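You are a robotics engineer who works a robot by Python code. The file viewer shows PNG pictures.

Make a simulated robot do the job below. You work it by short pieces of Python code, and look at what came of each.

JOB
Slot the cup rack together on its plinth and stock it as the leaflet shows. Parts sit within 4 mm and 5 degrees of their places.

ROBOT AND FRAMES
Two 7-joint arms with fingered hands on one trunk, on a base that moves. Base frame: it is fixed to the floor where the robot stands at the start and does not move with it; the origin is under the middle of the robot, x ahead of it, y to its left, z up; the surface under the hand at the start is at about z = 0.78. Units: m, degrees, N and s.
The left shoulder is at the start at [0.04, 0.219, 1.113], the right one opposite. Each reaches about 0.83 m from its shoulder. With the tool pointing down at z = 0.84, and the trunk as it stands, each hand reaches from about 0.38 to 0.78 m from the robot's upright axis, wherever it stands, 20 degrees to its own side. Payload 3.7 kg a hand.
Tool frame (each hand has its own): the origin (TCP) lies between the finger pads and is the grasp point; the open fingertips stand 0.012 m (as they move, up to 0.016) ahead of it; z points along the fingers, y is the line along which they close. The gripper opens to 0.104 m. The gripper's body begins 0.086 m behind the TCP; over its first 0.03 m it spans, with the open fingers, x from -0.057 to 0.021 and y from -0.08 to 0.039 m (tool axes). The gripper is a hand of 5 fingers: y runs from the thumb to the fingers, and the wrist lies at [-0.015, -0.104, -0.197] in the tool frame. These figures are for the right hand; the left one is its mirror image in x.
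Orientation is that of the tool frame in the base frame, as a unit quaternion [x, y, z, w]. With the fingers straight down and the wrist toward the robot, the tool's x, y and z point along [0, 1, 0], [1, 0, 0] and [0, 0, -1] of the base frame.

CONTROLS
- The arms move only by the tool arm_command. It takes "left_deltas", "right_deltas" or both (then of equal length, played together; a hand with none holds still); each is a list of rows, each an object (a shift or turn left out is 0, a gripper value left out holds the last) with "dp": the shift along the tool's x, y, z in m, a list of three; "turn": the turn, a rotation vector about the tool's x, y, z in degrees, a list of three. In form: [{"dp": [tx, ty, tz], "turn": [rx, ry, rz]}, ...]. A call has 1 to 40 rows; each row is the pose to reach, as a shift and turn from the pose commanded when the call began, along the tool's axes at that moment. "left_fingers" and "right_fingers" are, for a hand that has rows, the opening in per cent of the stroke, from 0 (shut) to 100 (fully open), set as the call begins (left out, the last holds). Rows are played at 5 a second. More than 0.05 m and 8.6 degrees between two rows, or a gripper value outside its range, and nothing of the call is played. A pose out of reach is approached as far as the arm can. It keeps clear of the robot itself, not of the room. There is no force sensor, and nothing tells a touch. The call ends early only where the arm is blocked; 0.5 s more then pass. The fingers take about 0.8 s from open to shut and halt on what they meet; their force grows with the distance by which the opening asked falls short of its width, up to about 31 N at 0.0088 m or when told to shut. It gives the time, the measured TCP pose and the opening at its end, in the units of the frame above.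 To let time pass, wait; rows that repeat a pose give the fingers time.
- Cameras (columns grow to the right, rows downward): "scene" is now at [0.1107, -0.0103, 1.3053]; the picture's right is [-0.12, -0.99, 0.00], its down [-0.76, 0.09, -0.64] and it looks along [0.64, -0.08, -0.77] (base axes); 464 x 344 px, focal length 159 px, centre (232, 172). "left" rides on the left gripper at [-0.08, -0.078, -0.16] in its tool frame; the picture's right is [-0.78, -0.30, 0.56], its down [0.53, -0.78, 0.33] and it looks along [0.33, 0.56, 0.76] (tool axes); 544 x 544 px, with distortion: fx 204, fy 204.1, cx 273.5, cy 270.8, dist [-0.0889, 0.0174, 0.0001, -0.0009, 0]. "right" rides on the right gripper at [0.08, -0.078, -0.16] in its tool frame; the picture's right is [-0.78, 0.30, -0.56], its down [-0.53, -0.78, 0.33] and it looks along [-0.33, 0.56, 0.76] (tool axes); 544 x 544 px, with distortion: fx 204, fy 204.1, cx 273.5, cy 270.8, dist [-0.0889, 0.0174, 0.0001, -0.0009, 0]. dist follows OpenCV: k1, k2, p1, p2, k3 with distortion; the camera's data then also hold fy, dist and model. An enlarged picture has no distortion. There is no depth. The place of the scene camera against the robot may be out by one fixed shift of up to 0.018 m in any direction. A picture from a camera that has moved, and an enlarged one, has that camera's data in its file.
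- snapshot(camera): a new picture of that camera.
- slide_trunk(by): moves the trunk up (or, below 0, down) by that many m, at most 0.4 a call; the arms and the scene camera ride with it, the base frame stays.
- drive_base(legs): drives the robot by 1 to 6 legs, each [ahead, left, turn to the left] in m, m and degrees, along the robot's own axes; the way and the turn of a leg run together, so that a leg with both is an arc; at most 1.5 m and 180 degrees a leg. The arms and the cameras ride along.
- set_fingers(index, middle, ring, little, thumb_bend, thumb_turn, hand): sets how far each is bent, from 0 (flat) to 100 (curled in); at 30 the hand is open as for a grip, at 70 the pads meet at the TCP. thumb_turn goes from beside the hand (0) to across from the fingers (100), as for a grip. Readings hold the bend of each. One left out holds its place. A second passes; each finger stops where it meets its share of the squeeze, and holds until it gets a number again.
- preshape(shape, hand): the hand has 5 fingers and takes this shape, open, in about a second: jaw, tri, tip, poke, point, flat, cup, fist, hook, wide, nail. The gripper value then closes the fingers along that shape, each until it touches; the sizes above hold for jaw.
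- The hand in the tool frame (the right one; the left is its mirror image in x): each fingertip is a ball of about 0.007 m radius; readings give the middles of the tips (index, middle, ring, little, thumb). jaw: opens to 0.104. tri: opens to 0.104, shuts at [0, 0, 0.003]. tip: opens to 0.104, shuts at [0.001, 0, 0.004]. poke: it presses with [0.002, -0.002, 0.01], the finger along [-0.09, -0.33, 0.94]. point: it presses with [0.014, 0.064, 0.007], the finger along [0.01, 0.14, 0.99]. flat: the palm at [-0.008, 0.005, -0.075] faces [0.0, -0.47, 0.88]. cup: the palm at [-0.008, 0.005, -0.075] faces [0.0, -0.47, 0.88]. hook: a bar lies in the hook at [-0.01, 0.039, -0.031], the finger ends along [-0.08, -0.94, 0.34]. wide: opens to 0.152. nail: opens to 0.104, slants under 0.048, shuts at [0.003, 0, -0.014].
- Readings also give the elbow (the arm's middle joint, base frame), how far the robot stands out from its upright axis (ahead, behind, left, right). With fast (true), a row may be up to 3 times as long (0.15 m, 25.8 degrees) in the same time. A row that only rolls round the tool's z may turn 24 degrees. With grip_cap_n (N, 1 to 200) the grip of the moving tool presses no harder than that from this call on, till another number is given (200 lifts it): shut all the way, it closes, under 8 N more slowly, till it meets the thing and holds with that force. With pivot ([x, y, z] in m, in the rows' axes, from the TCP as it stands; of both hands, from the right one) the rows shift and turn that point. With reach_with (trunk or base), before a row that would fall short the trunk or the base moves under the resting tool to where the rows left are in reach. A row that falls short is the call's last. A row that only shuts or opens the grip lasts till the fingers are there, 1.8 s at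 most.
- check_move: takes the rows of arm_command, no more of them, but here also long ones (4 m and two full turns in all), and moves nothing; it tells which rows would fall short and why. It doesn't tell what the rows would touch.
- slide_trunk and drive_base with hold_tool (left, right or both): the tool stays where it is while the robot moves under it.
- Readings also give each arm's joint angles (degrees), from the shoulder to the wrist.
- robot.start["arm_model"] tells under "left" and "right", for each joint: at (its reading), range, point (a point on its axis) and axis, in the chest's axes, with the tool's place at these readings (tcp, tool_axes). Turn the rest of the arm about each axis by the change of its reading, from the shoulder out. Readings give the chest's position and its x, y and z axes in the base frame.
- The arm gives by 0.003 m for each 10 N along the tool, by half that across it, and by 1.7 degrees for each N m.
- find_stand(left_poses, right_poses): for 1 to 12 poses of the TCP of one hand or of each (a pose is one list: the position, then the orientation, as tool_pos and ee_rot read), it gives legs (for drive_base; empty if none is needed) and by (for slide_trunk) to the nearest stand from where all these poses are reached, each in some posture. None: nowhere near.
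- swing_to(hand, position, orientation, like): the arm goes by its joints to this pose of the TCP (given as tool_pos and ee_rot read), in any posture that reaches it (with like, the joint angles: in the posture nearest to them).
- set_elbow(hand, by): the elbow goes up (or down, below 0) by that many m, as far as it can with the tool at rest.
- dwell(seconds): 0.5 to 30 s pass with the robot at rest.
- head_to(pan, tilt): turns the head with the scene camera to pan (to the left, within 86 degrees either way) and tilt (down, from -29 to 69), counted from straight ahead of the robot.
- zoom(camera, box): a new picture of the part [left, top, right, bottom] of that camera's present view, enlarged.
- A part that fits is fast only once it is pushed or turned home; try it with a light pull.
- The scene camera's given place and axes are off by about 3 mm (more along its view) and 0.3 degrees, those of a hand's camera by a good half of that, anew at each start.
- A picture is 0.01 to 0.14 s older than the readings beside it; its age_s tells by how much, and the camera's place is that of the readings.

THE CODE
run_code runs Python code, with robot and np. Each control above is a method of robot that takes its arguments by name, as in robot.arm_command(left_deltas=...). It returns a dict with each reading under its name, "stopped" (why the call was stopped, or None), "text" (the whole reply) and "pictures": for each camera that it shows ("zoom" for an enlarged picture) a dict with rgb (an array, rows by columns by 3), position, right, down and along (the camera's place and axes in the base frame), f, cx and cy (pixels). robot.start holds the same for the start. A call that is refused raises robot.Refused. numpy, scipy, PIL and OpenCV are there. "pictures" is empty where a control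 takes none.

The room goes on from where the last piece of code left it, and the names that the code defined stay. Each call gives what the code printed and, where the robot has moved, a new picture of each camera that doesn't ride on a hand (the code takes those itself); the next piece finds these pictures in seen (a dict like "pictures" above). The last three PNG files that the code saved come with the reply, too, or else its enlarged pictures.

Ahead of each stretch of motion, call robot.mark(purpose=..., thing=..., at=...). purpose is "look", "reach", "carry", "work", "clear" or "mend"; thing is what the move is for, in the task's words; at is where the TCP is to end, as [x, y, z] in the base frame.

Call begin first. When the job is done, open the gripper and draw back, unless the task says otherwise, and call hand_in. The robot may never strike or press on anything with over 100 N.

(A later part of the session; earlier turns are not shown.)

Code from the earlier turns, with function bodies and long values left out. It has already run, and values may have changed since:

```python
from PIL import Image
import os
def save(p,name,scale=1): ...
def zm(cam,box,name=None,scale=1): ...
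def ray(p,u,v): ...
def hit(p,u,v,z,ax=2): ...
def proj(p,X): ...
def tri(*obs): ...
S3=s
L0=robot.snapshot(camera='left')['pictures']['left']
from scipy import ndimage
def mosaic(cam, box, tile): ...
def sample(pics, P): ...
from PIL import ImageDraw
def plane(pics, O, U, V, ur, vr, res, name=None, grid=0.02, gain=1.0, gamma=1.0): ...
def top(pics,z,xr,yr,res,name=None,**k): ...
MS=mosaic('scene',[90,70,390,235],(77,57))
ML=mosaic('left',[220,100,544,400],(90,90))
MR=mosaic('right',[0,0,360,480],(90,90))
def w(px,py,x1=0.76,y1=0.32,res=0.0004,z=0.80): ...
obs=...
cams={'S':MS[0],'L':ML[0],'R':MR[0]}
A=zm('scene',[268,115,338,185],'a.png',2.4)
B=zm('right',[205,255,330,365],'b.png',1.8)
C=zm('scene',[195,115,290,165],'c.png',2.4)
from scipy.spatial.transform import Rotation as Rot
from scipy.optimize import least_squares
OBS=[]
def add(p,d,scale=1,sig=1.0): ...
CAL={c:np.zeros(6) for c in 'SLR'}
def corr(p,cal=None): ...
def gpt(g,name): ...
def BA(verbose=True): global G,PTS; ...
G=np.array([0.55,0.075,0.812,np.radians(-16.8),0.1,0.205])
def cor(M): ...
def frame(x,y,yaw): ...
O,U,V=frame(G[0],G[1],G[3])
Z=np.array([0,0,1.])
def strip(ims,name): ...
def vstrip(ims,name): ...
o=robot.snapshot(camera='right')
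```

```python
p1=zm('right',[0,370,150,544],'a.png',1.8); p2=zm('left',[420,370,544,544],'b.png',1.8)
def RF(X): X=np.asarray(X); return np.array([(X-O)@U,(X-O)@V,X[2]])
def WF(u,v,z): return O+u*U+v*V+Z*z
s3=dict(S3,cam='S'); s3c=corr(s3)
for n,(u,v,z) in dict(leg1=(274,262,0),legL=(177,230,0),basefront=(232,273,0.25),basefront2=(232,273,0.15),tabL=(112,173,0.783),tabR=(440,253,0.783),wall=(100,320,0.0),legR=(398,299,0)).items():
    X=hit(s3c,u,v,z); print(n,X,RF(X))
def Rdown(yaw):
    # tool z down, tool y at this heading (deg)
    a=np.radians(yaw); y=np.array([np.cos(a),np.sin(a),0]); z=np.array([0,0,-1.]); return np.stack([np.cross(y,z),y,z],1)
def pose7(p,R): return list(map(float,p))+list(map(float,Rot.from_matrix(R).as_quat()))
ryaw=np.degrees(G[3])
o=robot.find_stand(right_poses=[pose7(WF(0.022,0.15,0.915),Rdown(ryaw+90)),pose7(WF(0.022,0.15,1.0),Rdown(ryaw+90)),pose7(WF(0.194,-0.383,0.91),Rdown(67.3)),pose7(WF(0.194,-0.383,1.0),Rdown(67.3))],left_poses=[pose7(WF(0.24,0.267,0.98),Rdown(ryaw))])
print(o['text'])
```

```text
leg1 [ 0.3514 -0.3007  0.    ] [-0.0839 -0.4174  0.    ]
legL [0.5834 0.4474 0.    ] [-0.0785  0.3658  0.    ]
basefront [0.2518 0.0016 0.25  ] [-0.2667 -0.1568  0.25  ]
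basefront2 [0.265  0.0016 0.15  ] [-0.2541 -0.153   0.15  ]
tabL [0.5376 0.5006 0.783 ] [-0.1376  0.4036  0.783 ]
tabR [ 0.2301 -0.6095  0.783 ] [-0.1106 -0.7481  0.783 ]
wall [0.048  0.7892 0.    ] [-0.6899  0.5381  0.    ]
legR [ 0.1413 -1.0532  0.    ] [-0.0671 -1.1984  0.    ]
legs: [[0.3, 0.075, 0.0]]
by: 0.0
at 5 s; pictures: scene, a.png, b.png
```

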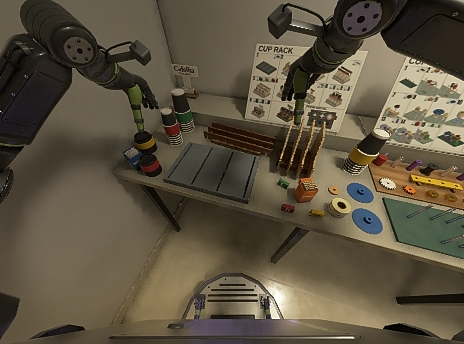

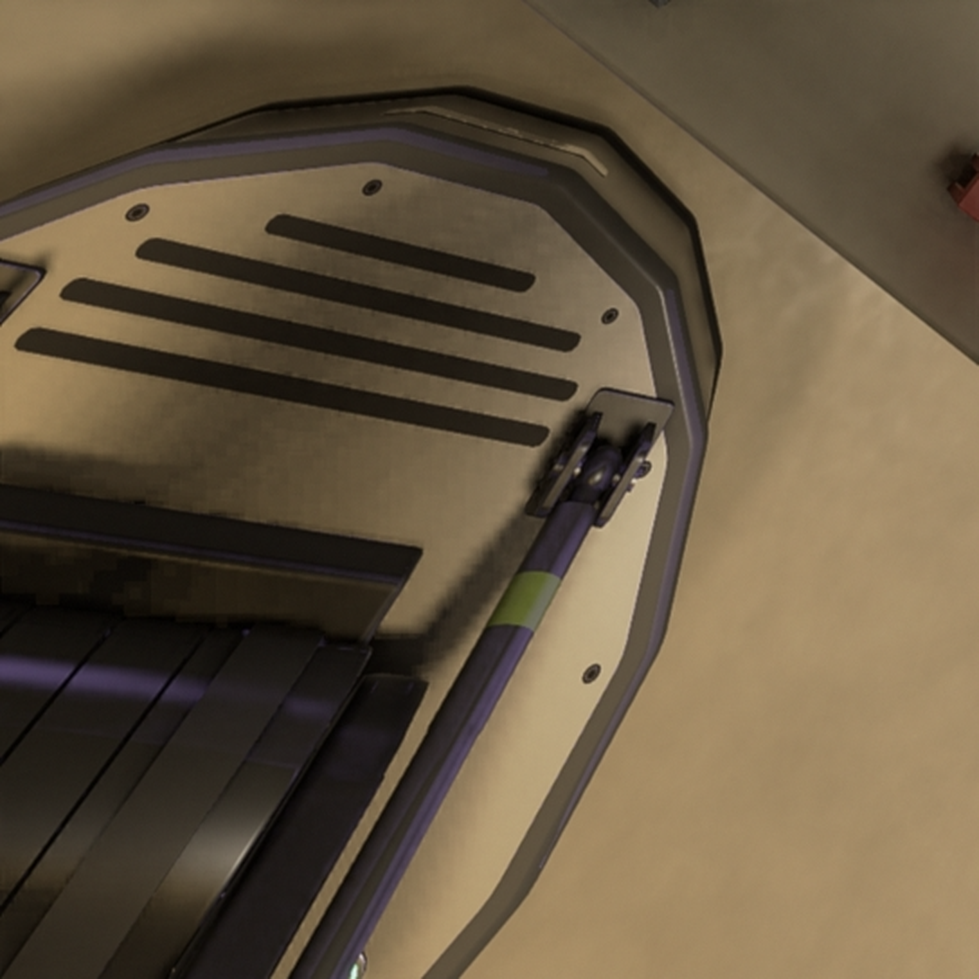

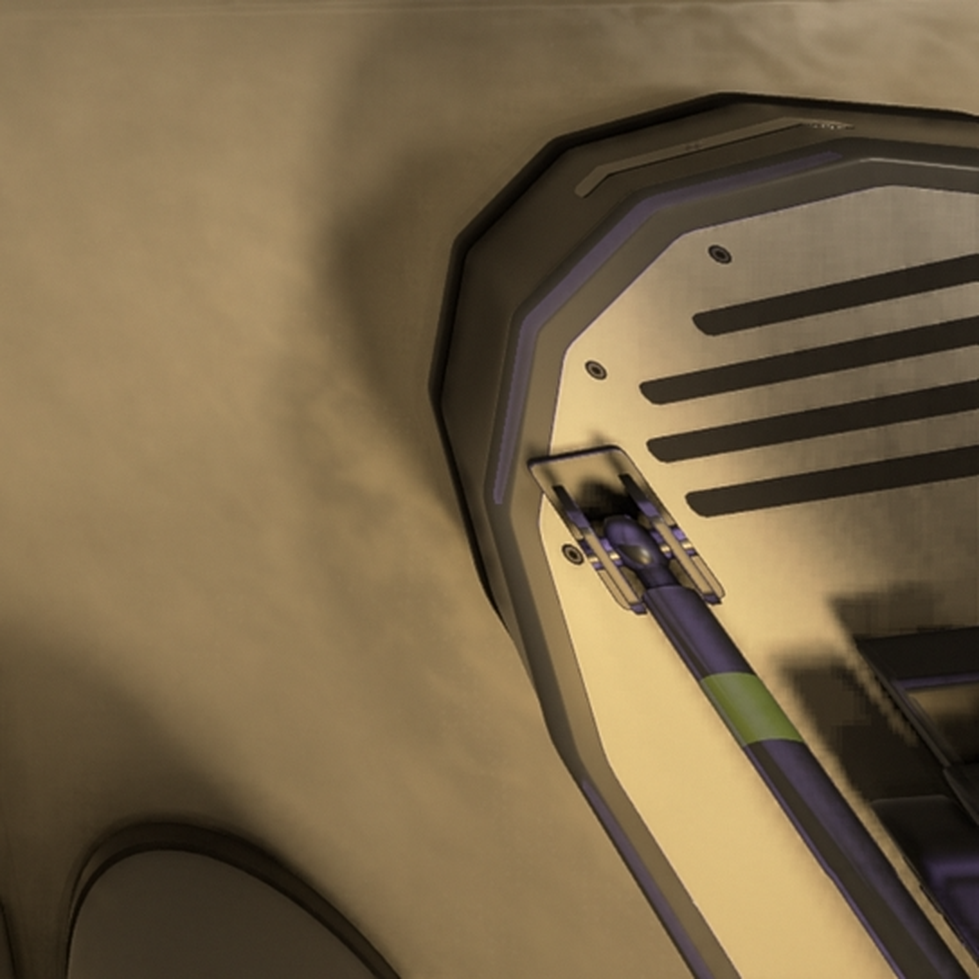

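```python
AM=robot.start['arm_model']
def fk(h,q):
    m=AM[h]; R=np.eye(3); t=np.zeros(3); pts=[];axs=[]
    for i in range(7):
        a=np.array(m['axis'][i]); a=a/np.linalg.norm(a); p=np.array(m['point'][i])
        pts.append(R@p+t); axs.append(R@a)
        Ri=Rot.from_rotvec(a*np.radians(q[i]-m['at'][i])).as_matrix()
        t=R@(p-Ri@p)+t; R=R@Ri
    return R@np.array(m['tcp'])+t, R@np.array(m['tool_axes']).T, np.array(pts), np.array(axs)
def ik(h,p,R,q0,it=60):
    q=np.array(q0,float); rg=np.array(AM[h]['range'])
    for _ in range(it):
        P,Rc,pts,axs=fk(h,q)
        e=np.concatenate([p-P,0.25*Rot.from_matrix(R@Rc.T).as_rotvec()])
        if np.linalg.norm(e)<2e-4: break
        J=np.concatenate([np.cross(axs,P-pts).T,0.25*axs.T])
        for k in range(3):
            dq=J.T@np.linalg.solve(J@J.T+1e-4*np.eye(6),e); dq*=min(1,0.25/np.abs(dq).max())
            qn=q+np.degrees(dq); bad=((qn<rg[:,0]+2)&(dq<0))|((qn>rg[:,1]-2)&(dq>0))
            if not bad.any(): break
            J[:,bad]=0
        q=np.clip(qn,rg[:,0]+2,rg[:,1]-2)
    return q,np.linalg.norm(e),pts
def tochest(st,p,R):
    x,y,hd,z=st; Rc=Rot.from_euler('z',hd,degrees=True).as_matrix()
    return Rc.T@(p-np.array([x,y,z])),Rc.T@R,Rc
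def reach(h,st,p,R,q0=None):
    pc,Rr,Rc=tochest(st,p,R); q,e,pts=ik(h,pc,Rr,AM[h]['at'] if q0 is None else q0)
    return q,e,Rc@pts[3]+np.array([st[0],st[1],st[3]]),np.linalg.norm(pts[5]-pts[1])
tests={'G1':('right',WF(0.022,0.15,0.915),Rdown(ryaw+90)),'G1up':('right',WF(0.022,0.15,0.98),Rdown(ryaw+90)),'G4':('right',WF(0.022,-0.15,0.915),Rdown(ryaw+90)),
'D1':('right',WF(0.182,-0.264,0.91),Rdown(67.3)),'D4':('right',WF(0.194,-0.383,0.91),Rdown(67.3)),'D4up':('right',WF(0.194,-0.383,0.97),Rdown(67.3)),
'R3':('right',WF(0.24,-0.035,0.82),Rdown(-23)),'R3up':('right',WF(0.24,-0.035,1.0),Rdown(-23)),'Rfront':('right',WF(-0.096,0,0.85),Rdown(ryaw)),
'tagS':('right',WF(-0.097,-0.31,0.80),Rdown(ryaw)),'tagput':('right',WF(-0.096,0.1,0.86),Rdown(ryaw)),'ycup':('right',WF(0.136,-0.53,0.97),Rdown(ryaw)),
'gcup':('left',WF(0.24,0.267,0.98),Rdown(ryaw)),'gcupput':('left',WF(0.05,-0.1,1.16),Rdown(ryaw-20)),'rlid':('left',WF(-0.073,0.25,0.86),Rdown(ryaw)),'blue':('left',WF(-0.074,0.34,0.86),Rdown(ryaw)),'sign':('left',WF(0.34,0.3,1.0),Rdown(ryaw))}
for (u,v,hd) in [(-0.373,-0.19,0),(-0.36,-0.14,-10),(-0.34,-0.12,-16.8),(-0.3,-0.12,-16.8)]:
    c=WF(u,v,0); st=(c[0],c[1],hd,1.112); print('stand',u,v,hd,c)
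    for k,(h,p,R) in tests.items():
        q,e,el,d=reach(h,st,p,R); print('  ',k,np.round(q),'err %.3f'%e,'elbow',np.round(RF(el),2),'d %.2f'%d)
```

```text
stand -0.373 -0.19 0 [0.1405 0.0006 0.    ]
   G1 [ 88.  -6. -88.  66.  88. -55.  -2.] err 0.000 elbow [ 0.01 -0.25  1.1 ] d 0.53
   G1up [ 94.  -7. -83.  64.  92. -61.  -2.] err 0.000 elbow [ 0.01 -0.24  1.14] d 0.54
   G4 [ 88.  50. -88. 120.  91. -54.  -3.] err 0.000 elbow [ 0.   -0.55  1.11] d 0.34
   D1 [ 85.  57. -84.  90. 110. -62. -40.] err 0.000 elbow [-0.02 -0.58  1.1 ] d 0.46
   D4 [ 85.  68. -85.  83. 119. -69. -58.] err 0.000 elbow [-0.06 -0.63  1.1 ] d 0.48
   D4up [ 91.  68. -81.  83. 118. -77. -53.] err 0.000 elbow [-0.06 -0.62  1.12] d 0.49
   R3 [  85.    5. -101.   61.   53.  -73.   89.] err 0.000 elbow [ 0.03 -0.31  1.08] d 0.55
   R3up [102.   6. -94.  62.  66. -86.  79.] err 0.000 elbow [ 0.03 -0.31  1.18] d 0.54
   Rfront [  91.  -11. -103.  109.   62. -105.  137.] err 0.000 elbow [-0.   -0.22  1.11] d 0.39
   tagS [  97.    8. -142.  135.   52.  -88.  157.] err 0.107 elbow [ 0.04 -0.33  1.14] d 0.27
   tagput [  83.  -12.  -94.   97.   52. -101.  122.] err 0.050 elbow [-0.01 -0.22  1.07] d 0.44
   ycup [104.  99. -91. 119.  72. -72.  38.] err 0.000 elbow [-0.21 -0.7   1.1 ] d 0.35
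   gcup [ 86.  21. -53.  34.  64. -70. -11.] err 0.000 elbow [-0.14  0.21  1.11] d 0.60
   gcupput [  98.   11.  -50.   95.   74. -104.   41.] err 0.000 elbow [-0.12  0.16  1.17] d 0.44
   rlid [ 40.  86. -50. 123.  67. -49.  26.] err 0.000 elbow [-0.46  0.34  1.09] d 0.33
   blue [ 40.  89. -50. 107.  85. -44.   2.] err 0.000 elbow [-0.47  0.34  1.1 ] d 0.40
   sign [ 91.  14. -59.  17.  69. -55. -17.] err 0.071 elbow [-0.12  0.18  1.13] d 0.61
stand -0.36 -0.14 -10 [0.1674 0.0447 0.    ]
   G1 [ 88.  -9. -88.  71.  90. -55.  -4.] err 0.000 elbow [ 0.   -0.25  1.1 ] d 0.52
   G1up [ 94. -10. -82.  70.  94. -61.  -4.] err 0.000 elbow [ 0.   -0.24  1.14] d 0.52
   G4 [ 87.  46. -87. 118.  97. -56. -13.] err 0.000 elbow [-0.04 -0.54  1.1 ] d 0.35
   D1 [ 84.  48. -82.  83. 112. -67. -48.] err 0.000 elbow [-0.05 -0.55  1.09] d 0.48
   D4 [ 84.  57. -82.  74. 119. -75. -65.] err 0.000 elbow [-0.08 -0.58  1.1 ] d 0.51
   D4up [ 90.  56. -79.  73. 119. -82. -61.] err 0.000 elbow [-0.08 -0.58  1.12] d 0.52
   R3 [  85.    1. -101.   63.   53.  -71.   86.] err 0.000 elbow [ 0.01 -0.3   1.08] d 0.54
   R3up [102.   1. -94.  63.  67. -83.  76.] err 0.000 elbow [ 0.01 -0.3   1.18] d 0.54
   Rfront [  92.  -14. -104.  116.   60. -104.  137.] err 0.000 elbow [-0.01 -0.22  1.12] d 0.36
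   tagS [ 101.   32. -142.  135.   39.  -71.  127.] err 0.110 elbow [-0.01 -0.48  1.15] d 0.27
   tagput [  64.  -11.  -87.  109.   31. -113.  109.] err 0.063 elbow [-0.03 -0.24  0.98] d 0.39
   ycup [101.  89. -91. 110.  76. -67.  31.] err 0.000 elbow [-0.23 -0.66  1.12] d 0.38
   gcup [ 77.  43. -51.  68.  62. -77.  10.] err 0.000 elbow [-0.14  0.31  1.07] d 0.53
   gcupput [ 100.   15.  -53.  103.   75. -108.   54.] err 0.000 elbow [-0.06  0.18  1.18] d 0.41
   rlid [ 38. 105. -60. 138.  53. -38.  50.] err 0.000 elbow [-0.42  0.39  1.17] d 0.26
   blue [ 40. 111. -64. 123.  79. -26.  18.] err 0.000 elbow [-0.44  0.38  1.19] d 0.33
   sign [ 93.  21. -53.  17.  63. -64. -15.] err 0.019 elbow [-0.06  0.22  1.14] d 0.61
stand -0.34 -0.12 -16.8 [0.1923 0.0581 0.    ]
   G1 [ 88. -14. -88.  73.  90. -55.  -4.] err 0.000 elbow [ 0.   -0.25  1.1 ] d 0.51
   G1up [ 94. -14. -82.  72.  94. -61.  -4.] err 0.000 elbow [-0.   -0.24  1.14] d 0.52
   G4 [ 87.  41. -86. 118.  98. -57. -16.] err 0.000 elbow [-0.05 -0.53  1.1 ] d 0.35
   D1 [ 84.  42. -81.  81. 112. -68. -50.] err 0.000 elbow [-0.05 -0.54  1.09] d 0.49
   D4 [ 84.  50. -81.  70. 118. -78. -67.] err 0.000 elbow [-0.08 -0.57  1.09] d 0.52
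   D4up [ 89.  49. -78.  69. 119. -84. -63.] err 0.000 elbow [-0.08 -0.57  1.11] d 0.52
   R3 [  85.   -4. -102.   64.   52.  -71.   85.] err 0.000 elbow [ 0.01 -0.3   1.08] d 0.54
   R3up [103.  -3. -93.  65.  67. -82.  76.] err 0.000 elbow [ 0.01 -0.3   1.18] d 0.54
   Rfront [  92.  -18. -104.  119.   60. -103.  137.] err 0.000 elbow [-0.01 -0.22  1.12] d 0.35
   tagS [ 103.   39. -144.  135.   34.  -61.  116.] err 0.109 elbow [-0.05 -0.53  1.15] d 0.27
   tagput [  67.  -10.  -94.  117.   34. -111.  115.] err 0.082 elbow [-0.04 -0.26  0.95] d 0.38
   ycup [ 99.  82. -90. 107.  77. -65.  28.] err 0.000 elbow [-0.24 -0.65  1.12] d 0.40
   gcup [ 70.  57. -48.  84.  64. -79.  19.] err 0.000 elbow [-0.12  0.36  1.06] d 0.48
   gcupput [ 105.   21.  -56.  109.   81. -109.   64.] err 0.000 elbow [-0.01  0.2   1.2 ] d 0.39
   rlid [ 52. 117. -79. 140.  58. -31.  43.] err 0.025 elbow [-0.4   0.39  1.19] d 0.25
   blue [ 43. 124. -78. 131.  73. -17.  25.] err 0.000 elbow [-0.41  0.37  1.23] d 0.29
   sign [ 86.  37. -51.  41.  61. -73.  -4.] err 0.000 elbow [-0.04  0.28  1.11] d 0.59
stand -0.3 -0.12 -16.8 [0.2306 0.0465 0.    ]
   G1 [ 90. -13. -90.  82.  86. -53.   6.] err 0.000 elbow [ 0.04 -0.25  1.11] d 0.49
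   G1up [ 95. -13. -83.  80.  91. -59.   5.] err 0.000 elbow [ 0.04 -0.25  1.14] d 0.49
   G4 [ 88.  43. -87. 126.  94. -55.  -8.] err 0.000 elbow [-0.02 -0.54  1.1 ] d 0.31
   D1 [ 84.  48. -83.  93. 111. -65. -44.] err 0.000 elbow [-0.04 -0.56  1.09] d 0.45
   D4 [ 84.  57. -82.  83. 119. -74. -63.] err 0.000 elbow [-0.07 -0.6   1.1 ] d 0.48
   D4up [ 89.  57. -79.  82. 120. -81. -58.] err 0.000 elbow [-0.07 -0.59  1.11] d 0.49
   R3 [  86.   -1. -103.   76.   51.  -76.   93.] err 0.000 elbow [ 0.05 -0.31  1.08] d 0.51
   R3up [104.  -0. -93.  76.  68. -86.  83.] err 0.000 elbow [ 0.05 -0.32  1.19] d 0.51
   Rfront [  85.  -13. -101.  125.   55. -107.  136.] err 0.032 elbow [ 0.04 -0.25  1.08] d 0.32
   tagS [  84.    9. -141.  135.   36.  -98.  145.] err 0.135 elbow [ 0.05 -0.38  1.07] d 0.27
   tagput [  50.   -8.  -85.  119.   20. -113.   99.] err 0.107 elbow [ 0.01 -0.28  0.96] d 0.33
   ycup [101.  89. -90. 115.  78. -66.  29.] err 0.000 elbow [-0.24 -0.66  1.12] d 0.36
   gcup [ 66.  64. -46.  95.  66. -79.  23.] err 0.000 elbow [-0.12  0.38  1.07] d 0.44
   gcupput [ 107.   21.  -55.  115.   86. -110.   72.] err 0.000 elbow [0.02 0.2  1.21] d 0.36
   rlid [ 62. 125. -92. 141.  68. -27.  26.] err 0.036 elbow [-0.41  0.37  1.19] d 0.24
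   blue [ 42. 131. -84. 134.  77. -10.  17.] err 0.000 elbow [-0.39  0.35  1.26] d 0.28
   sign [ 80.  47. -49.  60.  62. -77.   5.] err 0.000 elbow [-0.04  0.32  1.09] d 0.55
at 5 s; pictures: none, as the robot has not moved
```

```python
Lc=corr(dict(L0,cam='L'))
for (u,v) in ((622,680),(663,970)): X=hit(Lc,u/1.8,v/1.8,0); print('skirting foot',RF(X))
from scipy.spatial.transform import Slerp
from scipy.interpolate import PchipInterpolator, CubicSpline
ST={k:v for k,v in robot.start.items() if k not in('pictures','arm_model')}
print(ST['right_tool_pos'],ST['right_ee_rot'])
def upd(o):
    for k,v in o.items():
        if k not in('pictures',): ST[k]=v
    return o
def meas(h): return np.array(ST[h+'_tool_pos'],float),Rot.from_quat(ST[h+'_ee_rot']).as_matrix()
CMD={h:meas(h) for h in('left','right')}
def path(p0,R0,wps,v=0.04,wmax=7.0,n=None,blend=0.03,ease=True):
    # wps: list of (p,R); corners rounded, eased at both ends; returns list of poses
    P=[np.array(p0)]+[np.array(a[0],float) for a in wps]; Rs=[R0]+[a[1] for a in wps]
    seg=[max(np.linalg.norm(P[i+1]-P[i])/v,np.degrees(Rot.from_matrix(Rs[i].T@Rs[i+1]).magnitude())/wmax,1e-3) for i in range(len(wps))]
    T=np.concatenate([[0],np.cumsum(seg)]); sl=Slerp(T,Rot.from_matrix(np.array(Rs))); P=np.array(P)
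    def pos(t):
        b=blend/v; b=min(b,t,T[-1]-t); ts=np.clip(t+np.linspace(-b,b,9),0,T[-1])
        return np.stack([np.interp(ts,T,P[:,k]) for k in range(3)],1).mean(0)
    N=n or max(1,int(np.ceil(T[-1]+(1.5 if ease and T[-1]>1.5 else 0))))
    if ease and N>2:
        wgt=np.ones(N); wgt[0]=0.55; wgt[-1]=0.35; wgt[-2]=min(wgt[-2],0.75)
    else: wgt=np.ones(N)
    ts=np.cumsum(wgt)/wgt.sum()*T[-1]
    return [(pos(min(t,T[-1])),sl(min(t,T[-1])).as_matrix()) for t in ts]
def rows(p0,R0,poses): return [{'dp':[float(x) for x in R0.T@(p-p0)],'turn':[float(x) for x in np.degrees(Rot.from_matrix(R0.T@R).as_rotvec())]} for p,R in poses]
def brief(o,hs):
    print('t',o.get('t'),'stopped',o.get('stopped'))
    for h in hs:
        p,R=meas(h); pc,Rc=CMD[h]
        print(' ',h,'rack',RF(p),'meas-cmd mm',np.round((RF(p)-RF(pc))*1000,1),'deg',np.round(np.degrees(Rot.from_matrix(R@Rc.T).as_rotvec()),2),'w',ST[h+'_gripper_width'],'elbow',np.round(RF(ST[h+'_elbow']),2),'q',np.round(ST[h+'_joint angles']))
def go(left=None,right=None,lf=None,rf=None,check=False,hold=0,extra={},**k):
    W={h:w_ for h,w_ in(('left',left),('right',right)) if w_ is not None}
    N=k.pop('n',None) or max(len(path(*CMD[h],W[h],**k)) for h in W)
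    args={}
    for h in W:
        ps=path(*CMD[h],W[h],n=N,**k); ps+= [ps[-1]]*hold
        args[h+'_deltas']=rows(*CMD[h],ps)
    if check: o=robot.check_move(**args); print(N,'rows;',o['text']); return o
    if lf is not None: args['left_fingers']=lf
    if rf is not None: args['right_fingers']=rf
    o=upd(robot.arm_command(**args,**extra))
    for h in W: CMD[h]=(np.array(W[h][-1][0],float),W[h][-1][1])
    brief(o,W)
    if o.get('stopped'): print(o['text'][:600])
    return o
def resync(*hs):
    for h in hs: CMD[h]=meas(h)
def snap(cam):
    p=robot.snapshot(camera=cam)['pictures'][cam]; p['cam']=cam[0].upper(); return p
_zm=zm
def zm(cam,box,name=None,scale=1):
    p=_zm(cam,box,name,scale); p['cam']=cam[0].upper(); return p
c=WF(-0.392,-0.196,0); st=(0.125,0,0,1.112)
for yaw in (-17,-40,-60):
  for (u,v,z) in ((-0.12,0.27,1.05),(-0.08,0.3,1.05),(-0.15,0.2,1.05)):
    q,e,el,d=reach('left',st,WF(u,v,z),Rdown(yaw)); print(yaw,u,v,np.round(q),'err %.3f'%e,'elbow',np.round(RF(el),2),'d %.2f'%d)
```

```text
skirting foot [-0.1992  0.4098  0.    ]
skirting foot [-0.8455  0.4254  0.    ]
[0.5016, -0.1484, 1.0862] [0.706, 0.708, 0.0, -0.001]
-17 -0.12 0.27 [ 63.  89. -34. 118.  94. -79.  14.] err 0.000 elbow [-0.48  0.34  1.12] d 0.35
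-17 -0.08 0.3 [ 66.  79. -37. 107.  89. -83.   9.] err 0.000 elbow [-0.44  0.34  1.1 ] d 0.39
-17 -0.15 0.2 [ 64.  91. -32. 133.  96. -80.  28.] err 0.000 elbow [-0.49  0.33  1.13] d 0.28
-40 -0.12 0.27 [ 61.  86. -34. 109. 107. -81. -14.] err 0.000 elbow [-0.47  0.34  1.11] d 0.39
-40 -0.08 0.3 [ 67.  76. -36.  98. 101. -87. -18.] err 0.000 elbow [-0.42  0.34  1.09] d 0.43
-40 -0.15 0.2 [ 60.  91. -31. 125. 110. -76.  -2.] err 0.000 elbow [-0.5   0.33  1.13] d 0.32
-60 -0.12 0.27 [ 63.  79. -33. 100. 114. -91. -34.] err 0.000 elbow [-0.44  0.34  1.1 ] d 0.42
-60 -0.08 0.3 [ 69.  70. -36.  88. 107. -97. -39.] err 0.000 elbow [-0.39  0.34  1.09] d 0.47
-60 -0.15 0.2 [ 60.  86. -31. 117. 118. -83. -24.] err 0.000 elbow [-0.47  0.34  1.11] d 0.35
at 5 s; pictures: none, as the robot has not moved
```

```python
robot.mark(purpose='reach',thing='first divider',at=[0.627,-0.184,1.086])
o=upd(robot.drive_base(legs=[[0.125,-0.035,0]],hold_tool='left')); print(o['text']); resync('left','right')
```

```text
t: 8.2
left_tool_pos: [0.5361, 0.2453, 1.0439]
left_ee_rot: [0.707, 0.707, -0.001, 0.0]
left_gripper_width: 0.1033
left_shape: jaw
left_bend: [30.0, 30.0, 30.0, 30.0, 30.0, 97.0]
left_fingertips: [[-0.0053, 0.0579, 0.0029], [0.0109, 0.0591, 0.0039], [0.0281, 0.0609, -0.0006], [0.0426, 0.0574, -0.019], [0.0003, -0.0591, 0.0027]]
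left_joint angles: [72.7, 66.8, -39.9, 127.9, 74.0, -99.9, 50.9]
left_elbow: [0.2981, 0.4703, 1.0856]
right_tool_pos: [0.6231, -0.1825, 1.0868]
right_ee_rot: [0.706, 0.708, 0.0, -0.001]
right_gripper_width: 0.1037
right_shape: jaw
right_bend: [30.0, 30.0, 30.0, 30.0, 30.0, 97.0]
right_fingertips: [[0.0061, 0.0575, 0.0028], [-0.0116, 0.0585, 0.0044], [-0.028, 0.06, 0.0003], [-0.0428, 0.0571, -0.0193], [-0.0003, -0.0595, 0.0017]]
right_joint angles: [112.2, 42.4, -85.2, 106.4, 78.1, -88.1, 63.8]
right_elbow: [0.3935, -0.4528, 1.2084]
trunk travel left (down, up): [-0.35, 0.121]
robot x, y, heading: [0.1229, -0.0335, 0.1]
stands out: [0.576, 0.374, 0.583, 0.483]
chest position: [0.1247, -0.0335, 1.1127]
chest axes: [[1.0, 0.0001, -0.0012], [-0.0001, 1.0, -0.0009], [0.0012, 0.0009, 1.0]]
head pan, tilt: [0.0, 49.9]
at 8 s; pictures: scene
```

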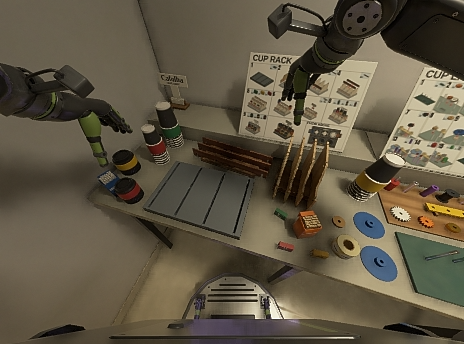

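```python
FULL={}
def fresh(*cs):
    for c in cs: FULL[c]=snap(c)
def zoom_at(cam,X,size=None,name=None,scale=1):
    p=FULL[cam]; q=corr(p)
    if (X-q['position'])@q['along']<0.03: return None
    d=(X-q['position']); d/=np.linalg.norm(d)
    if d@q['along']<0.42: return None
    u,v=proj(q,X); H,W=p['rgb'].shape[:2]
    if not(2<u<W-2 and 2<v<H-2): return None
    tw=size or (77 if cam=='scene' else 90); th=round(tw*H/W)
    a=int(np.clip(round(u-tw/2),0,W-tw)); b=int(np.clip(round(v-th/2),0,H-th))
    return zm(cam,[a,b,a+tw,b+th],name,scale)
def subpix(y,i):
    if 0<i<len(y)-1:
        d=y[i-1]-2*y[i]+y[i+1]
        if d!=0: return i+0.5*(y[i-1]-y[i+1])/d
    return i
def groove_end(p,name):
    q=corr(p); O_,U_,V_=frame(G[0],G[1],G[3]); X=gpt(G,name); e=1 if name[2]=='b' else -1; res=1e-4
    img,us,vs=plane([q],X,V_,U_*e,(-0.012,0.012),(-0.02,0.01),res)
    g=img.mean(2)
    if (g==0).mean()>0.02: return None
    sg=max(2,0.7*np.linalg.norm(X-q['position'])/q['f']/res)
    prof=g[20:140].mean(0); d=ndimage.gaussian_filter1d(np.log(prof+12),sg,order=1)
    sc=-d[:-64]+d[64:]+np.minimum(-d[:-64],d[64:]); i=int(np.argmax(sc))
    if i<6 or i+70>len(d): return None
    d=ndimage.gaussian_filter1d(prof,sg,order=1)
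    a=i-5+int(np.argmin(d[i-5:i+6])); b=i+59+int(np.argmax(d[i+59:i+70]))
    a,b=subpix(d,a),subpix(d,b); c=(a+b)/2
    pr=g[:,int(c-22):int(c+22)].mean(1); d2=ndimage.gaussian_filter1d(pr,sg,order=1); j=140+int(np.argmax(d2[140:260])); j=subpix(d2,j)
    du=np.interp(c,np.arange(len(us)),us); dv=np.interp(j,np.arange(len(vs)),vs)
    im=Image.fromarray(np.clip(255*(img*1.4/255)**.7,0,255).astype('uint8')); dr=ImageDraw.Draw(im)
    dr.line([(a,j),(b,j)],fill=(255,0,0)); dr.line([(a,j-30),(a,j)],fill=(255,0,0)); dr.line([(b,j-30),(b,j)],fill=(255,0,0)); dr.text((2,2),p['cam']+name,fill=(255,255,0))
    return proj(q,X+V_*du+U_*e*dv),im.resize((144,180)),(round(du*1000,2),round(e*dv*1000,2),round((b-a)*res*1000,1))
def see_plinth(cams,name='a.png',names=None):
    out={};rws=[]
    for cam in cams:
        ims=[]
        for n in names or ['G%d%s'%(i,e) for e in 'bf' for i in(1,2,3,4)]:
            p=zoom_at(cam,gpt(G,n)); r_=groove_end(p,n) if p else None
            if r_: out[cam[0].upper()+n]=(p,n,r_[0][0],r_[0][1],0.7); ims.append(r_[1]); print(cam[0]+n,r_[2],end='; ')
        print()
        if ims: strip(ims,name); rws.append(Image.open(name).copy())
    vstrip(rws,name); return out
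fresh('scene','left','right')
new=see_plinth(['scene','left','right'])
save(FULL['right'],'b.png',1.8)
```

```text
sG1b (np.float64(-0.11), np.float64(-0.43), np.float32(6.8)); sG2b (np.float64(-0.28), np.float64(-0.42), np.float32(6.9)); sG3b (np.float64(-0.31), np.float64(-0.4), np.float32(6.8)); sG4b (np.float64(-1.92), np.float64(-0.53), np.float32(7.0)); sG1f (np.float64(-0.2), np.float64(-1.03), np.float32(6.8)); sG2f (np.float64(-0.24), np.float64(-1.1), np.float32(6.9)); sG3f (np.float64(-0.35), np.float64(-1.14), np.float32(7.0)); sG4f (np.float64(-0.24), np.float64(-1.26), np.float32(6.8)); 
lG1b (np.float64(0.3), np.float64(-0.09), np.float32(6.5)); lG2b (np.float64(0.32), np.float64(0.16), np.float32(6.2)); lG3b (np.float64(0.16), np.float64(0.41), np.float32(6.5)); lG4b (np.float64(0.24), np.float64(0.55), np.float32(6.5)); lG1f (np.float64(0.04), np.float64(-0.25), np.float32(6.5)); lG2f (np.float64(-0.18), np.float64(-0.03), np.float32(6.4)); lG3f (np.float64(-0.48), np.float64(0.12), np.float32(6.8)); 
rG1b (np.float64(-2.05), np.float64(-0.16), np.float32(6.6)); rG2b (np.float64(-1.49), np.float64(-0.12), np.float32(6.5)); rG3b (np.float64(-0.94), np.float64(0.04), np.float32(6.4)); rG4b (np.float64(-0.56), np.float64(0.03), np.float32(6.6));
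at 8 s; pictures: a.png, b.png
```

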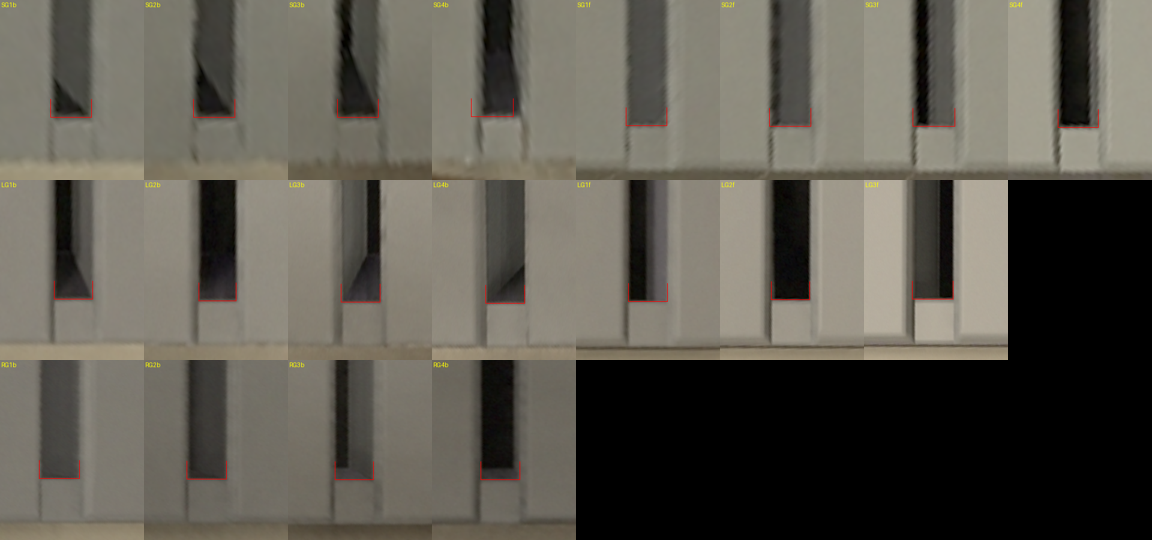

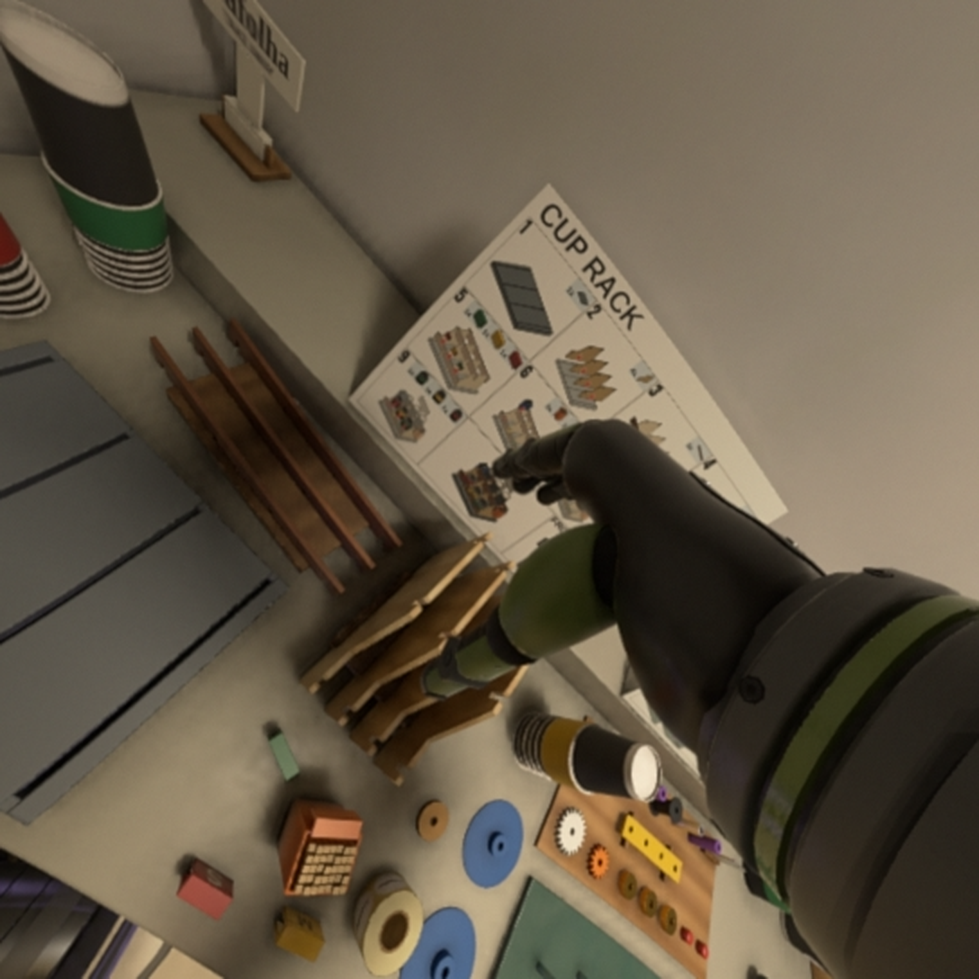

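```python
for k,v in new.items():
    if k!='SG4b': OBS.append(v)
NOISE={}
def key(p): return (p['cam'],)+tuple(np.round(np.concatenate([p['position'],p['along']]),4))
def corr(p,cal=None,noise=None):
    e=(cal or CAL)[p['cam']]; nz=(NOISE if noise is None else noise).get(key(p),np.zeros(6))
    Rm=np.stack([p['right'],p['down'],p['along']],1)
    U_,_,Vt=np.linalg.svd(Rm); Rm=U_@Vt
    q=dict(p)
    q['position']=p['position']+(e[:3] if p['cam']=='S' else Rm@e[:3])+nz[:3]
    q['right'],q['down'],q['along']=(Rm@Rot.from_rotvec(e[3:]+nz[3:]).as_matrix()).T
    return q
def BA(verbose=True):
    global G,PTS,O,U,V
    from scipy.sparse import lil_matrix
    names=sorted({o[1] for o in OBS if not o[1].startswith('G')}); names=[n for n in names if len({key(o[0]) for o in OBS if o[1]==n})>1]
    OB=[o for o in OBS if o[1][0]=='G' or o[1] in names]
    keys=sorted({key(o[0]) for o in OB}); ki={k:i for i,k in enumerate(keys)}; ni={n:i for i,n in enumerate(names)}
    X0=[tri(*[(corr(o[0]),o[2],o[3]) for o in OB if o[1]==n])[0] for n in names]
    x0=np.concatenate([CAL['S'],CAL['L'],CAL['R'],G,np.ravel([NOISE.get(k,np.zeros(6)) for k in keys]),np.ravel(X0)]); a=24+6*len(keys)
    # observations as undistorted image-plane coordinates
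    Rms=np.zeros((len(keys),3,3));Ps=np.zeros((len(keys),3));xy=[];fs=[];oi=[]
    for p,n,u,v,sg in OB:
        i=ki[key(p)]; Rm=np.stack([p['right'],p['down'],p['along']],1); U_,_,Vt=np.linalg.svd(Rm); Rms[i]=U_@Vt; Ps[i]=p['position']; oi.append(i)
        d=np.linalg.solve(Rm,ray(p,u,v)[1]); xy.append(d[:2]/d[2]); fs.append(p['f']/sg*d[2])
    xy=np.array(xy);fs=np.array(fs);oi=np.array(oi); ci=np.array(['SLR'.index(k[0]) for k in keys])
    def f(x):
        cal=x[:18].reshape(3,6)[ci]; g=x[18:24]; nz=x[24:a].reshape(-1,6); P=x[a:].reshape(-1,3)
        pos=Ps+np.where((ci==0)[:,None],cal[:,:3],np.einsum('kij,kj->ki',Rms,cal[:,:3]))+nz[:,:3]
        R2=Rms@Rot.from_rotvec(cal[:,3:]+nz[:,3:]).as_matrix()
        gp={n:gpt(g,n) for n in ['G%d%s'%(i,e) for e in 'bf' for i in(1,2,3,4)]}
        X=np.array([gp[o[1]] if o[1][0]=='G' else P[ni[o[1]]] for o in OB])
        d=np.einsum('kji,kj->ki',R2[oi],X-pos[oi]); r=(d[:,:2]/d[:,2:]-xy)*fs[:,None]
        pr=[x[:3]/0.009,x[3:6]/np.radians(.3)]
        for e in (x[6:12],x[12:18]): pr+=[e[:3]/[.0017,.0017,.0025],e[3:]/np.radians(.18)]
        return np.concatenate([r.ravel()]+pr+[(nz/([.0003]*3+[np.radians(.05)]*3)).ravel()])
    sol=least_squares(f,x0,x_scale=0.001,loss='soft_l1',f_scale=2.5)
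    x=sol.x; CAL['S']=x[:6];CAL['L']=x[6:12];CAL['R']=x[12:18];G=x[18:24];PTS=dict(zip(names,x[a:].reshape(-1,3)))
    for k,nz in zip(keys,x[24:a].reshape(-1,6)): NOISE[k]=nz
    O,U,V=frame(G[0],G[1],G[3])
    if verbose:
        sd=np.sqrt(np.diag(np.linalg.pinv(sol.jac.T@sol.jac)))
        for i,c in enumerate('SLR'): print(c,CAL[c][:3]*1000,np.degrees(CAL[c][3:]),'sd',np.round(sd[6*i:6*i+3]*1000,1))
        print('G',G,np.degrees(G[3]),'sd',np.round(sd[18:24]*1000,1)); rr=f(x)[:2*len(OB)].reshape(-1,2); print('rms %.2f'%rr.std(), [(o[0]['cam'],o[1],np.round(e,1).tolist()) for o,e in zip(OB,rr) if np.hypot(*e)>2.5])
        print('noise rms mm,deg',x[24:a].reshape(-1,6)[:,:3].std()*1000,np.degrees(x[24:a].reshape(-1,6)[:,3:].std()))
BA()
MS4=mosaic('scene',[90,60,390,280],(77,57)); MR4=mosaic('right',[0,0,380,544],(90,90)); ML4=mosaic('left',[190,100,544,400],(90,90))
A2=zoom_at('scene',PTS['D2s']+[0,-0.02,-0.04],100,'a.png',2.4)
B2=zoom_at('right',PTS['D2s']+[0,0,-0.04],140,'b.png',1.8)
```

```text
S [  4.8114   2.1503 -10.318 ] [-0.1288  0.129   0.1419] sd [2.1 1.9 2. ]
L [-0.7033  0.6739 -2.9438] [-0.0668 -0.1341 -0.0003] sd [1.4 1.4 1.9]
R [ 0.255  -0.0832  2.932 ] [-0.0033  0.0949  0.1339] sd [1.4 1.4 1.9]
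G [ 0.5523  0.0744  0.8058 -0.2942  0.0999  0.213 ] -16.856292879154193 sd [1.7 1.4 2.6 2.  0.4 0.9]
rms 0.34 []
noise rms mm,deg 0.08937302001661328 0.01969832592409777
at 8 s; pictures: a.png, b.png
```

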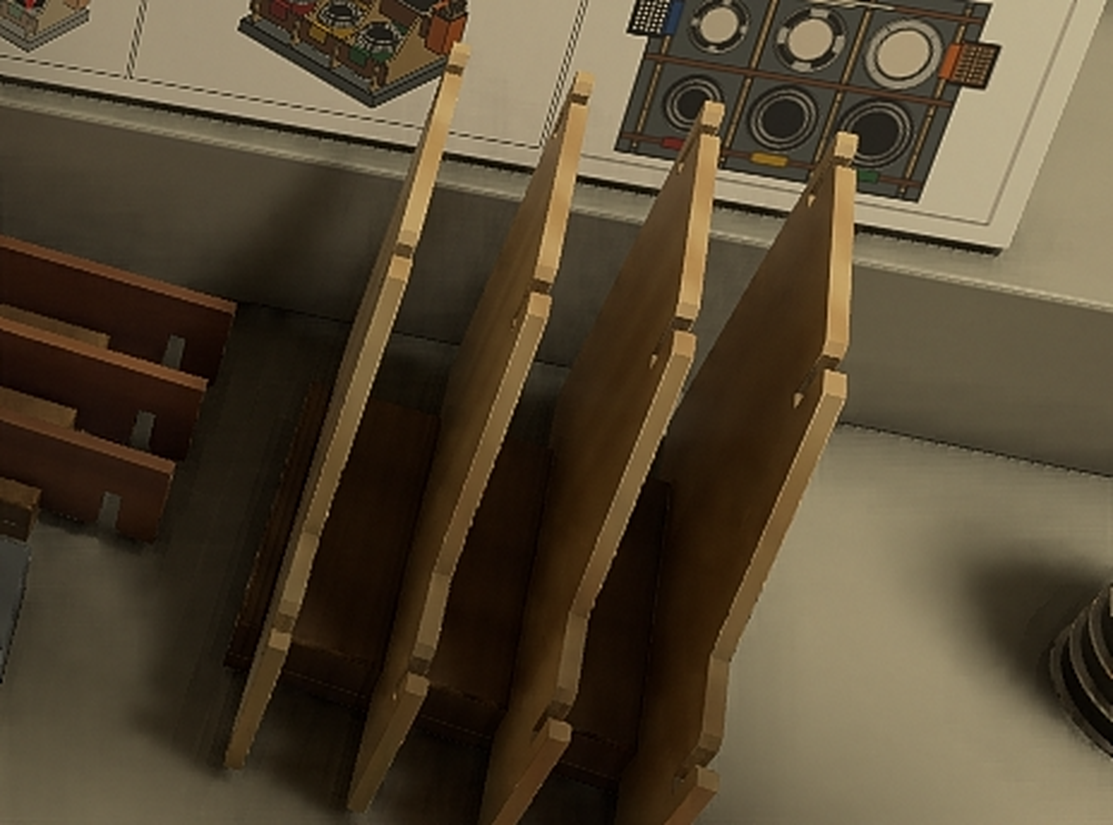

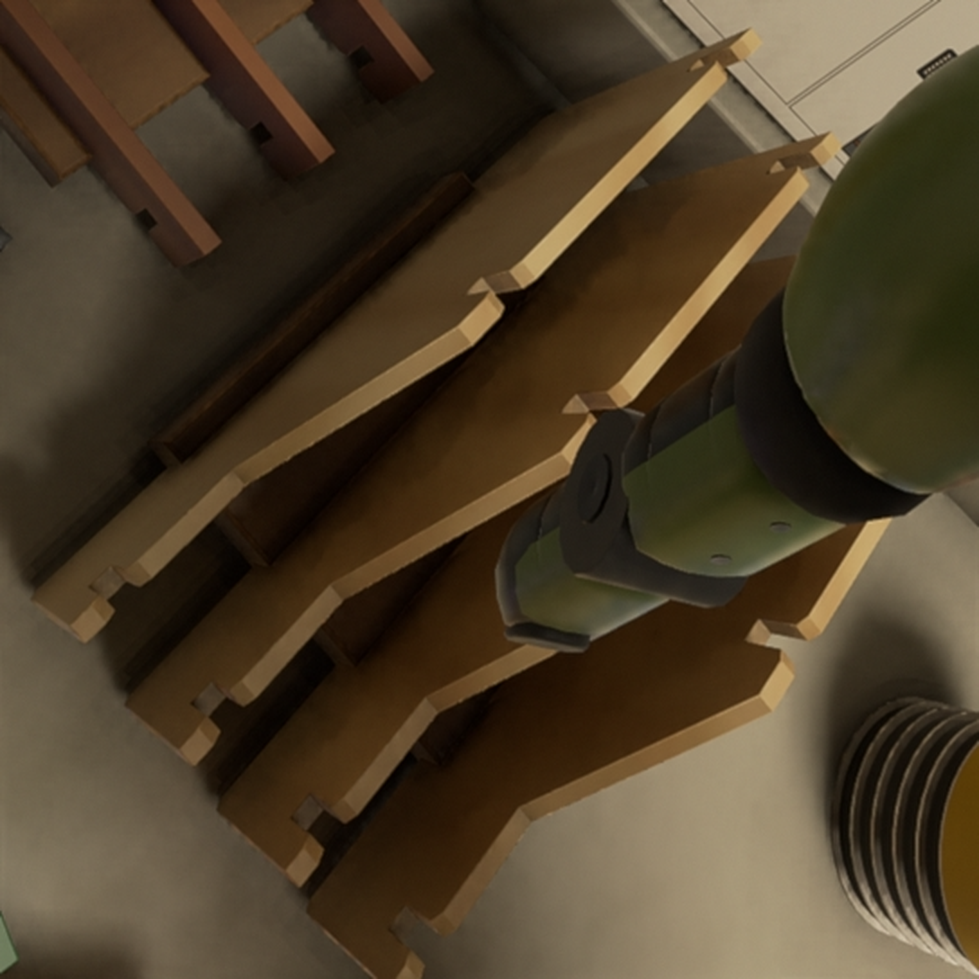

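```python
add(B2,{'D1k':(240,479),'D2k':(337,593),'D3k':(432,705),'D4k':(526,818),'D1s':(466,335),'D2s':(567,458),'D4s':(766,703),'D1bt':(755,34),'D2bt':(833,138),'D1ft':(80,636),'D2ft':(190,758),'D3ft':(298,880)},1.8,1.0)
add(A2,{'D1k':(310,535),'D2k':(442,575),'D3k':(578,615),'D4k':(718,659),'D1s':(396,278),'D2s':(535,316),'D3s':(680,356),'D4s':(831,397),'D1bt':(462,44),'D2bt':(584,72),'D3bt':(714,102),'D4bt':(846,133),'D1ft':(278,645),'D2ft':(414,693),'D3ft':(556,738),'D4ft':(706,787),'D1fb':(233,767),'D2fb':(356,810)},2.4)
add(A,{'D4ft':(681,651),'D4k':(693,549),'D3s':(658,260),'D4s':(797,292),'D2bt':(570,34),'D4bt':(814,83)},2.4)
BA()
d=sum(PTS['D%dbt'%i]-PTS['D%dft'%i] for i in(1,2)); hy=np.arctan2(d[1],d[0]); print(np.degrees(hy))
HO,HU,HV=frame(*PTS['D1ft'][:2],hy)
for k,v in PTS.items(): print(k,np.round(np.array([(v-HO)@HU,(v-HO)@HV,v[2]])*1000,1))
plane(cor(MR4),HO+HV*0.0028,HU,Z,(-0.01,0.225),(0.945,0.775),0.0002,'a.png',grid=0.01,gain=1.4,gamma=0.7);
plane(cor(MS4),HO+HV*(0.0028-0.12),HU,Z,(-0.01,0.225),(0.945,0.775),0.0002,'b.png',grid=0.01,gain=1.4,gamma=0.7);
```

```text
S [ 4.5937  1.2967 -9.7499] [-0.2092  0.075   0.1324] sd [2.  1.8 1.9]
L [-0.8294  0.8827 -2.5884] [-0.0894 -0.1347 -0.0098] sd [1.4 1.4 1.9]
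R [ 0.4823 -0.0371  3.0556] [0.0001 0.1134 0.1079] sd [1.4 1.4 1.9]
G [ 0.5526  0.0745  0.8042 -0.2938  0.1003  0.2136] -16.8316513612507 sd [1.7 1.4 2.5 1.9 0.4 0.8]
rms 0.42 []
noise rms mm,deg 0.10985894745793745 0.020824472664687895
-22.563483249260212
D1bt [211.7  -0.1 929.9]
D1fb [  0.4  -0.3 790.2]
D1ft [  0.    0.  860.1]
D1k [ 45.9  -0.1 859.5]
D1s [ 90.2  -0.1 930.4]
D2bt [211.  -39.9 930. ]
D2fb [ -0.1 -39.8 790.8]
D2ft [  0.1 -40.1 859.5]
D2k [ 45.7 -40.2 859.6]
D2s [ 90.4 -40.  929.8]
D3bt [211.3 -80.8 930.3]
D3fb [ -0.4 -80.1 791. ]
D3ft [  0.2 -80.1 859.4]
D3k [ 45.6 -80.2 860. ]
D3s [ 87.3 -79.5 931.8]
D4bt [ 215.1 -121.8  927.7]
D4ft [  -0.2 -120.1  859.3]
D4k [  44.8 -120.   860.7]
D4s [  89.6 -120.2  929.8]
R1r [ 80.5  47.5 831.7]
R2r [123.3  46.5 830.4]
R3r [164.9  45.7 830.6]
at 8 s; pictures: a.png, b.png
```

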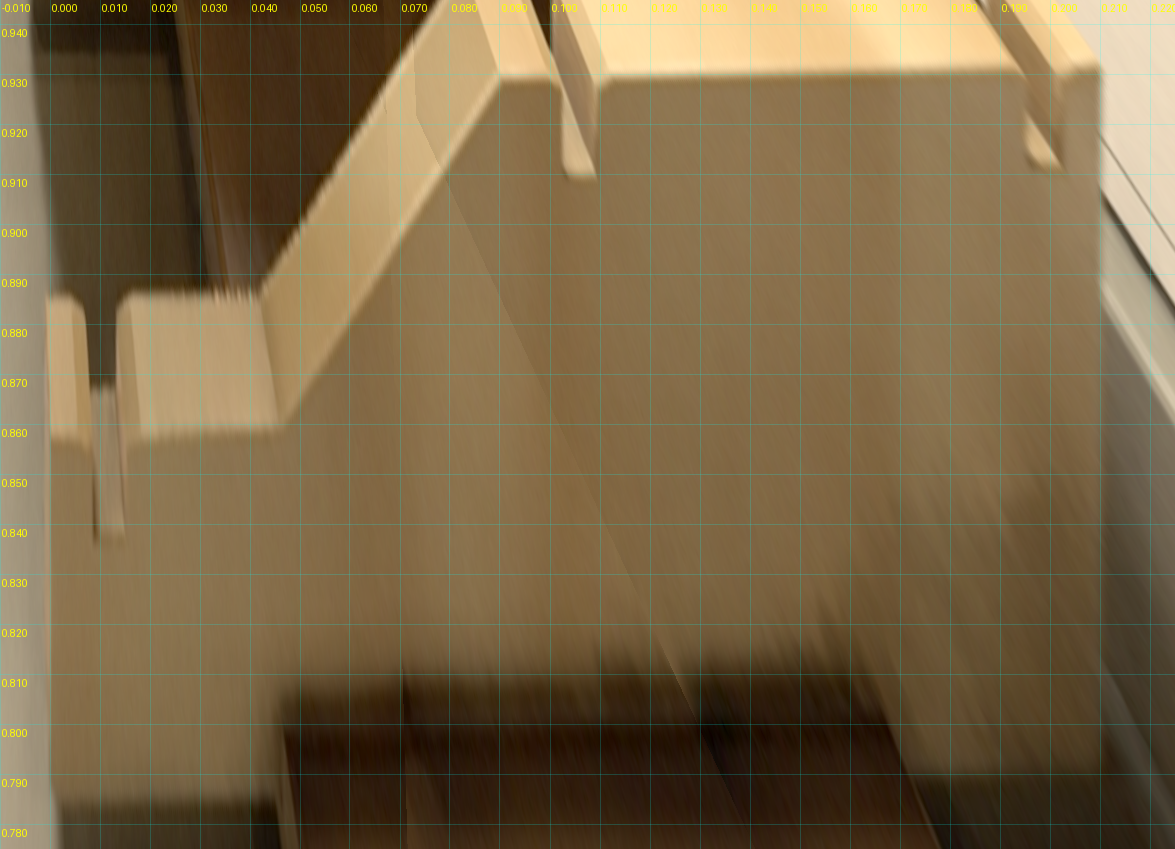

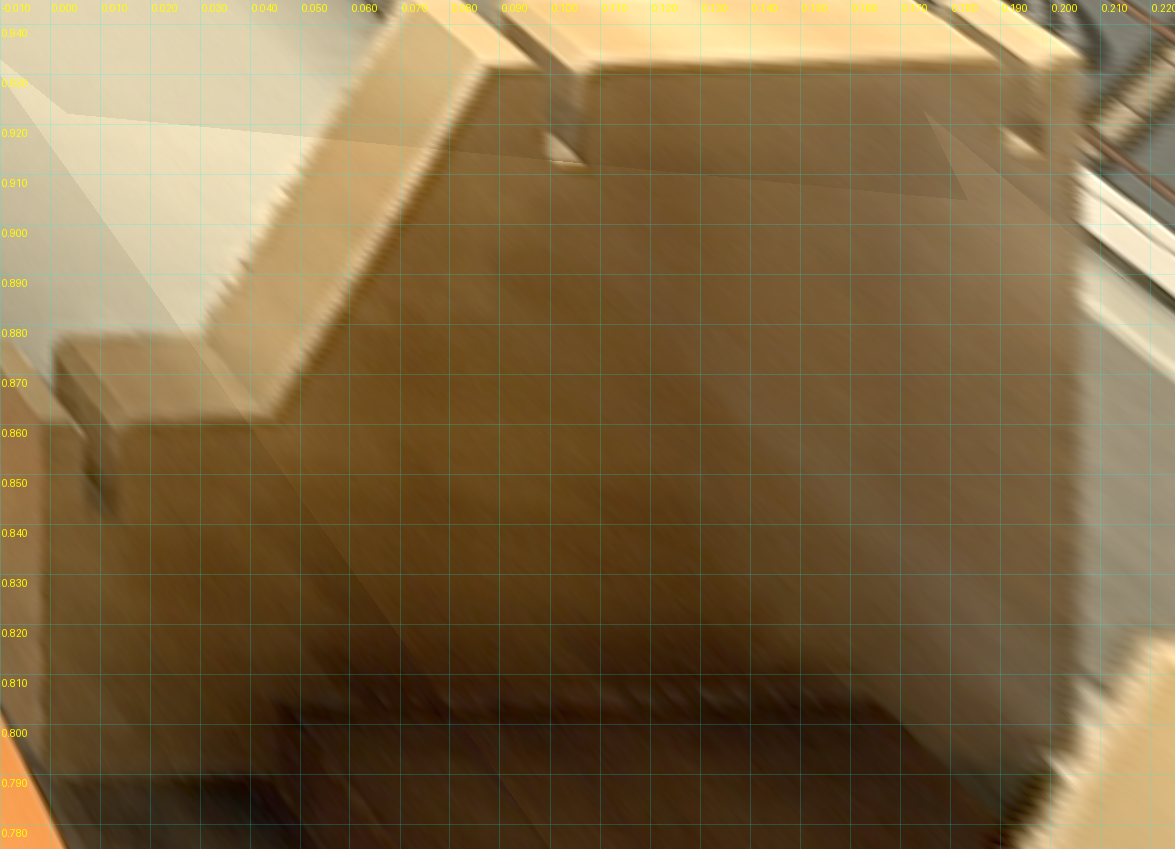

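```python
HO,HU,HV=frame(*PTS['D1ft'][:2],np.radians(-22.6))
def HF(s_,v_,z): return HO+HU*s_+HV*v_+Z*z
S0g=0.128
tgt=HF(S0g,0.003,0.955)
robot.mark(purpose='reach',thing='first divider',at=HF(S0g,0,0.914).tolist())
wr=[(tgt,Rdown(67.4))]; wl=[(WF(-0.10,0.27,1.05),Rdown(-45))]
go(left=wl,right=wr,check=True)
go(left=wl,right=wr,rf=22)
print(ST['right_fingertips'])
fresh('scene','left','right')
save(FULL['right'],'a.png',1.8)
zoom_at('scene',tgt+[0,0,0.0],100,'b.png',2.4)
save(FULL['left'],'c.png',1.5)
```

```text
12 rows; every row is in reach
left fingertips at the last pose, as now bent (base frame): [[0.571, 0.315, 1.047], [0.583, 0.326, 1.046], [0.596, 0.338, 1.05], [0.605, 0.35, 1.069], [0.492, 0.402, 1.048]]
right fingertips at the last pose, as now bent (base frame): [[0.669, -0.173, 0.953], [0.685, -0.179, 0.952], [0.701, -0.186, 0.956], [0.714, -0.193, 0.975], [0.629, -0.284, 0.954]]
t 11.7 stopped None
  left rack [-0.1012  0.2678  1.0501] meas-cmd mm [-1.2 -2.2  0.1] deg [0.11 0.04 0.28] w 0.1033 elbow [-0.44  0.31  1.1 ] q [ 60.  82. -30. 100. 108. -86. -24.]
  right rack [ 0.1829 -0.2622  0.9564] meas-cmd mm [ 0.3 -2.2  1.4] deg [-0.18  0.27 -0.24] w 0.0214 elbow [-0.   -0.59  1.11] q [ 87.  51. -78.  88. 107. -68. -33.]
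[[0.006, 0.0175, 0.0034], [-0.0113, 0.0182, 0.0039], [-0.0265, 0.0188, -0.0001], [-0.0434, 0.0216, -0.012], [-0.0005, -0.0184, 0.0031]]
at 12 s; pictures: scene, a.png, b.png, c.png
```

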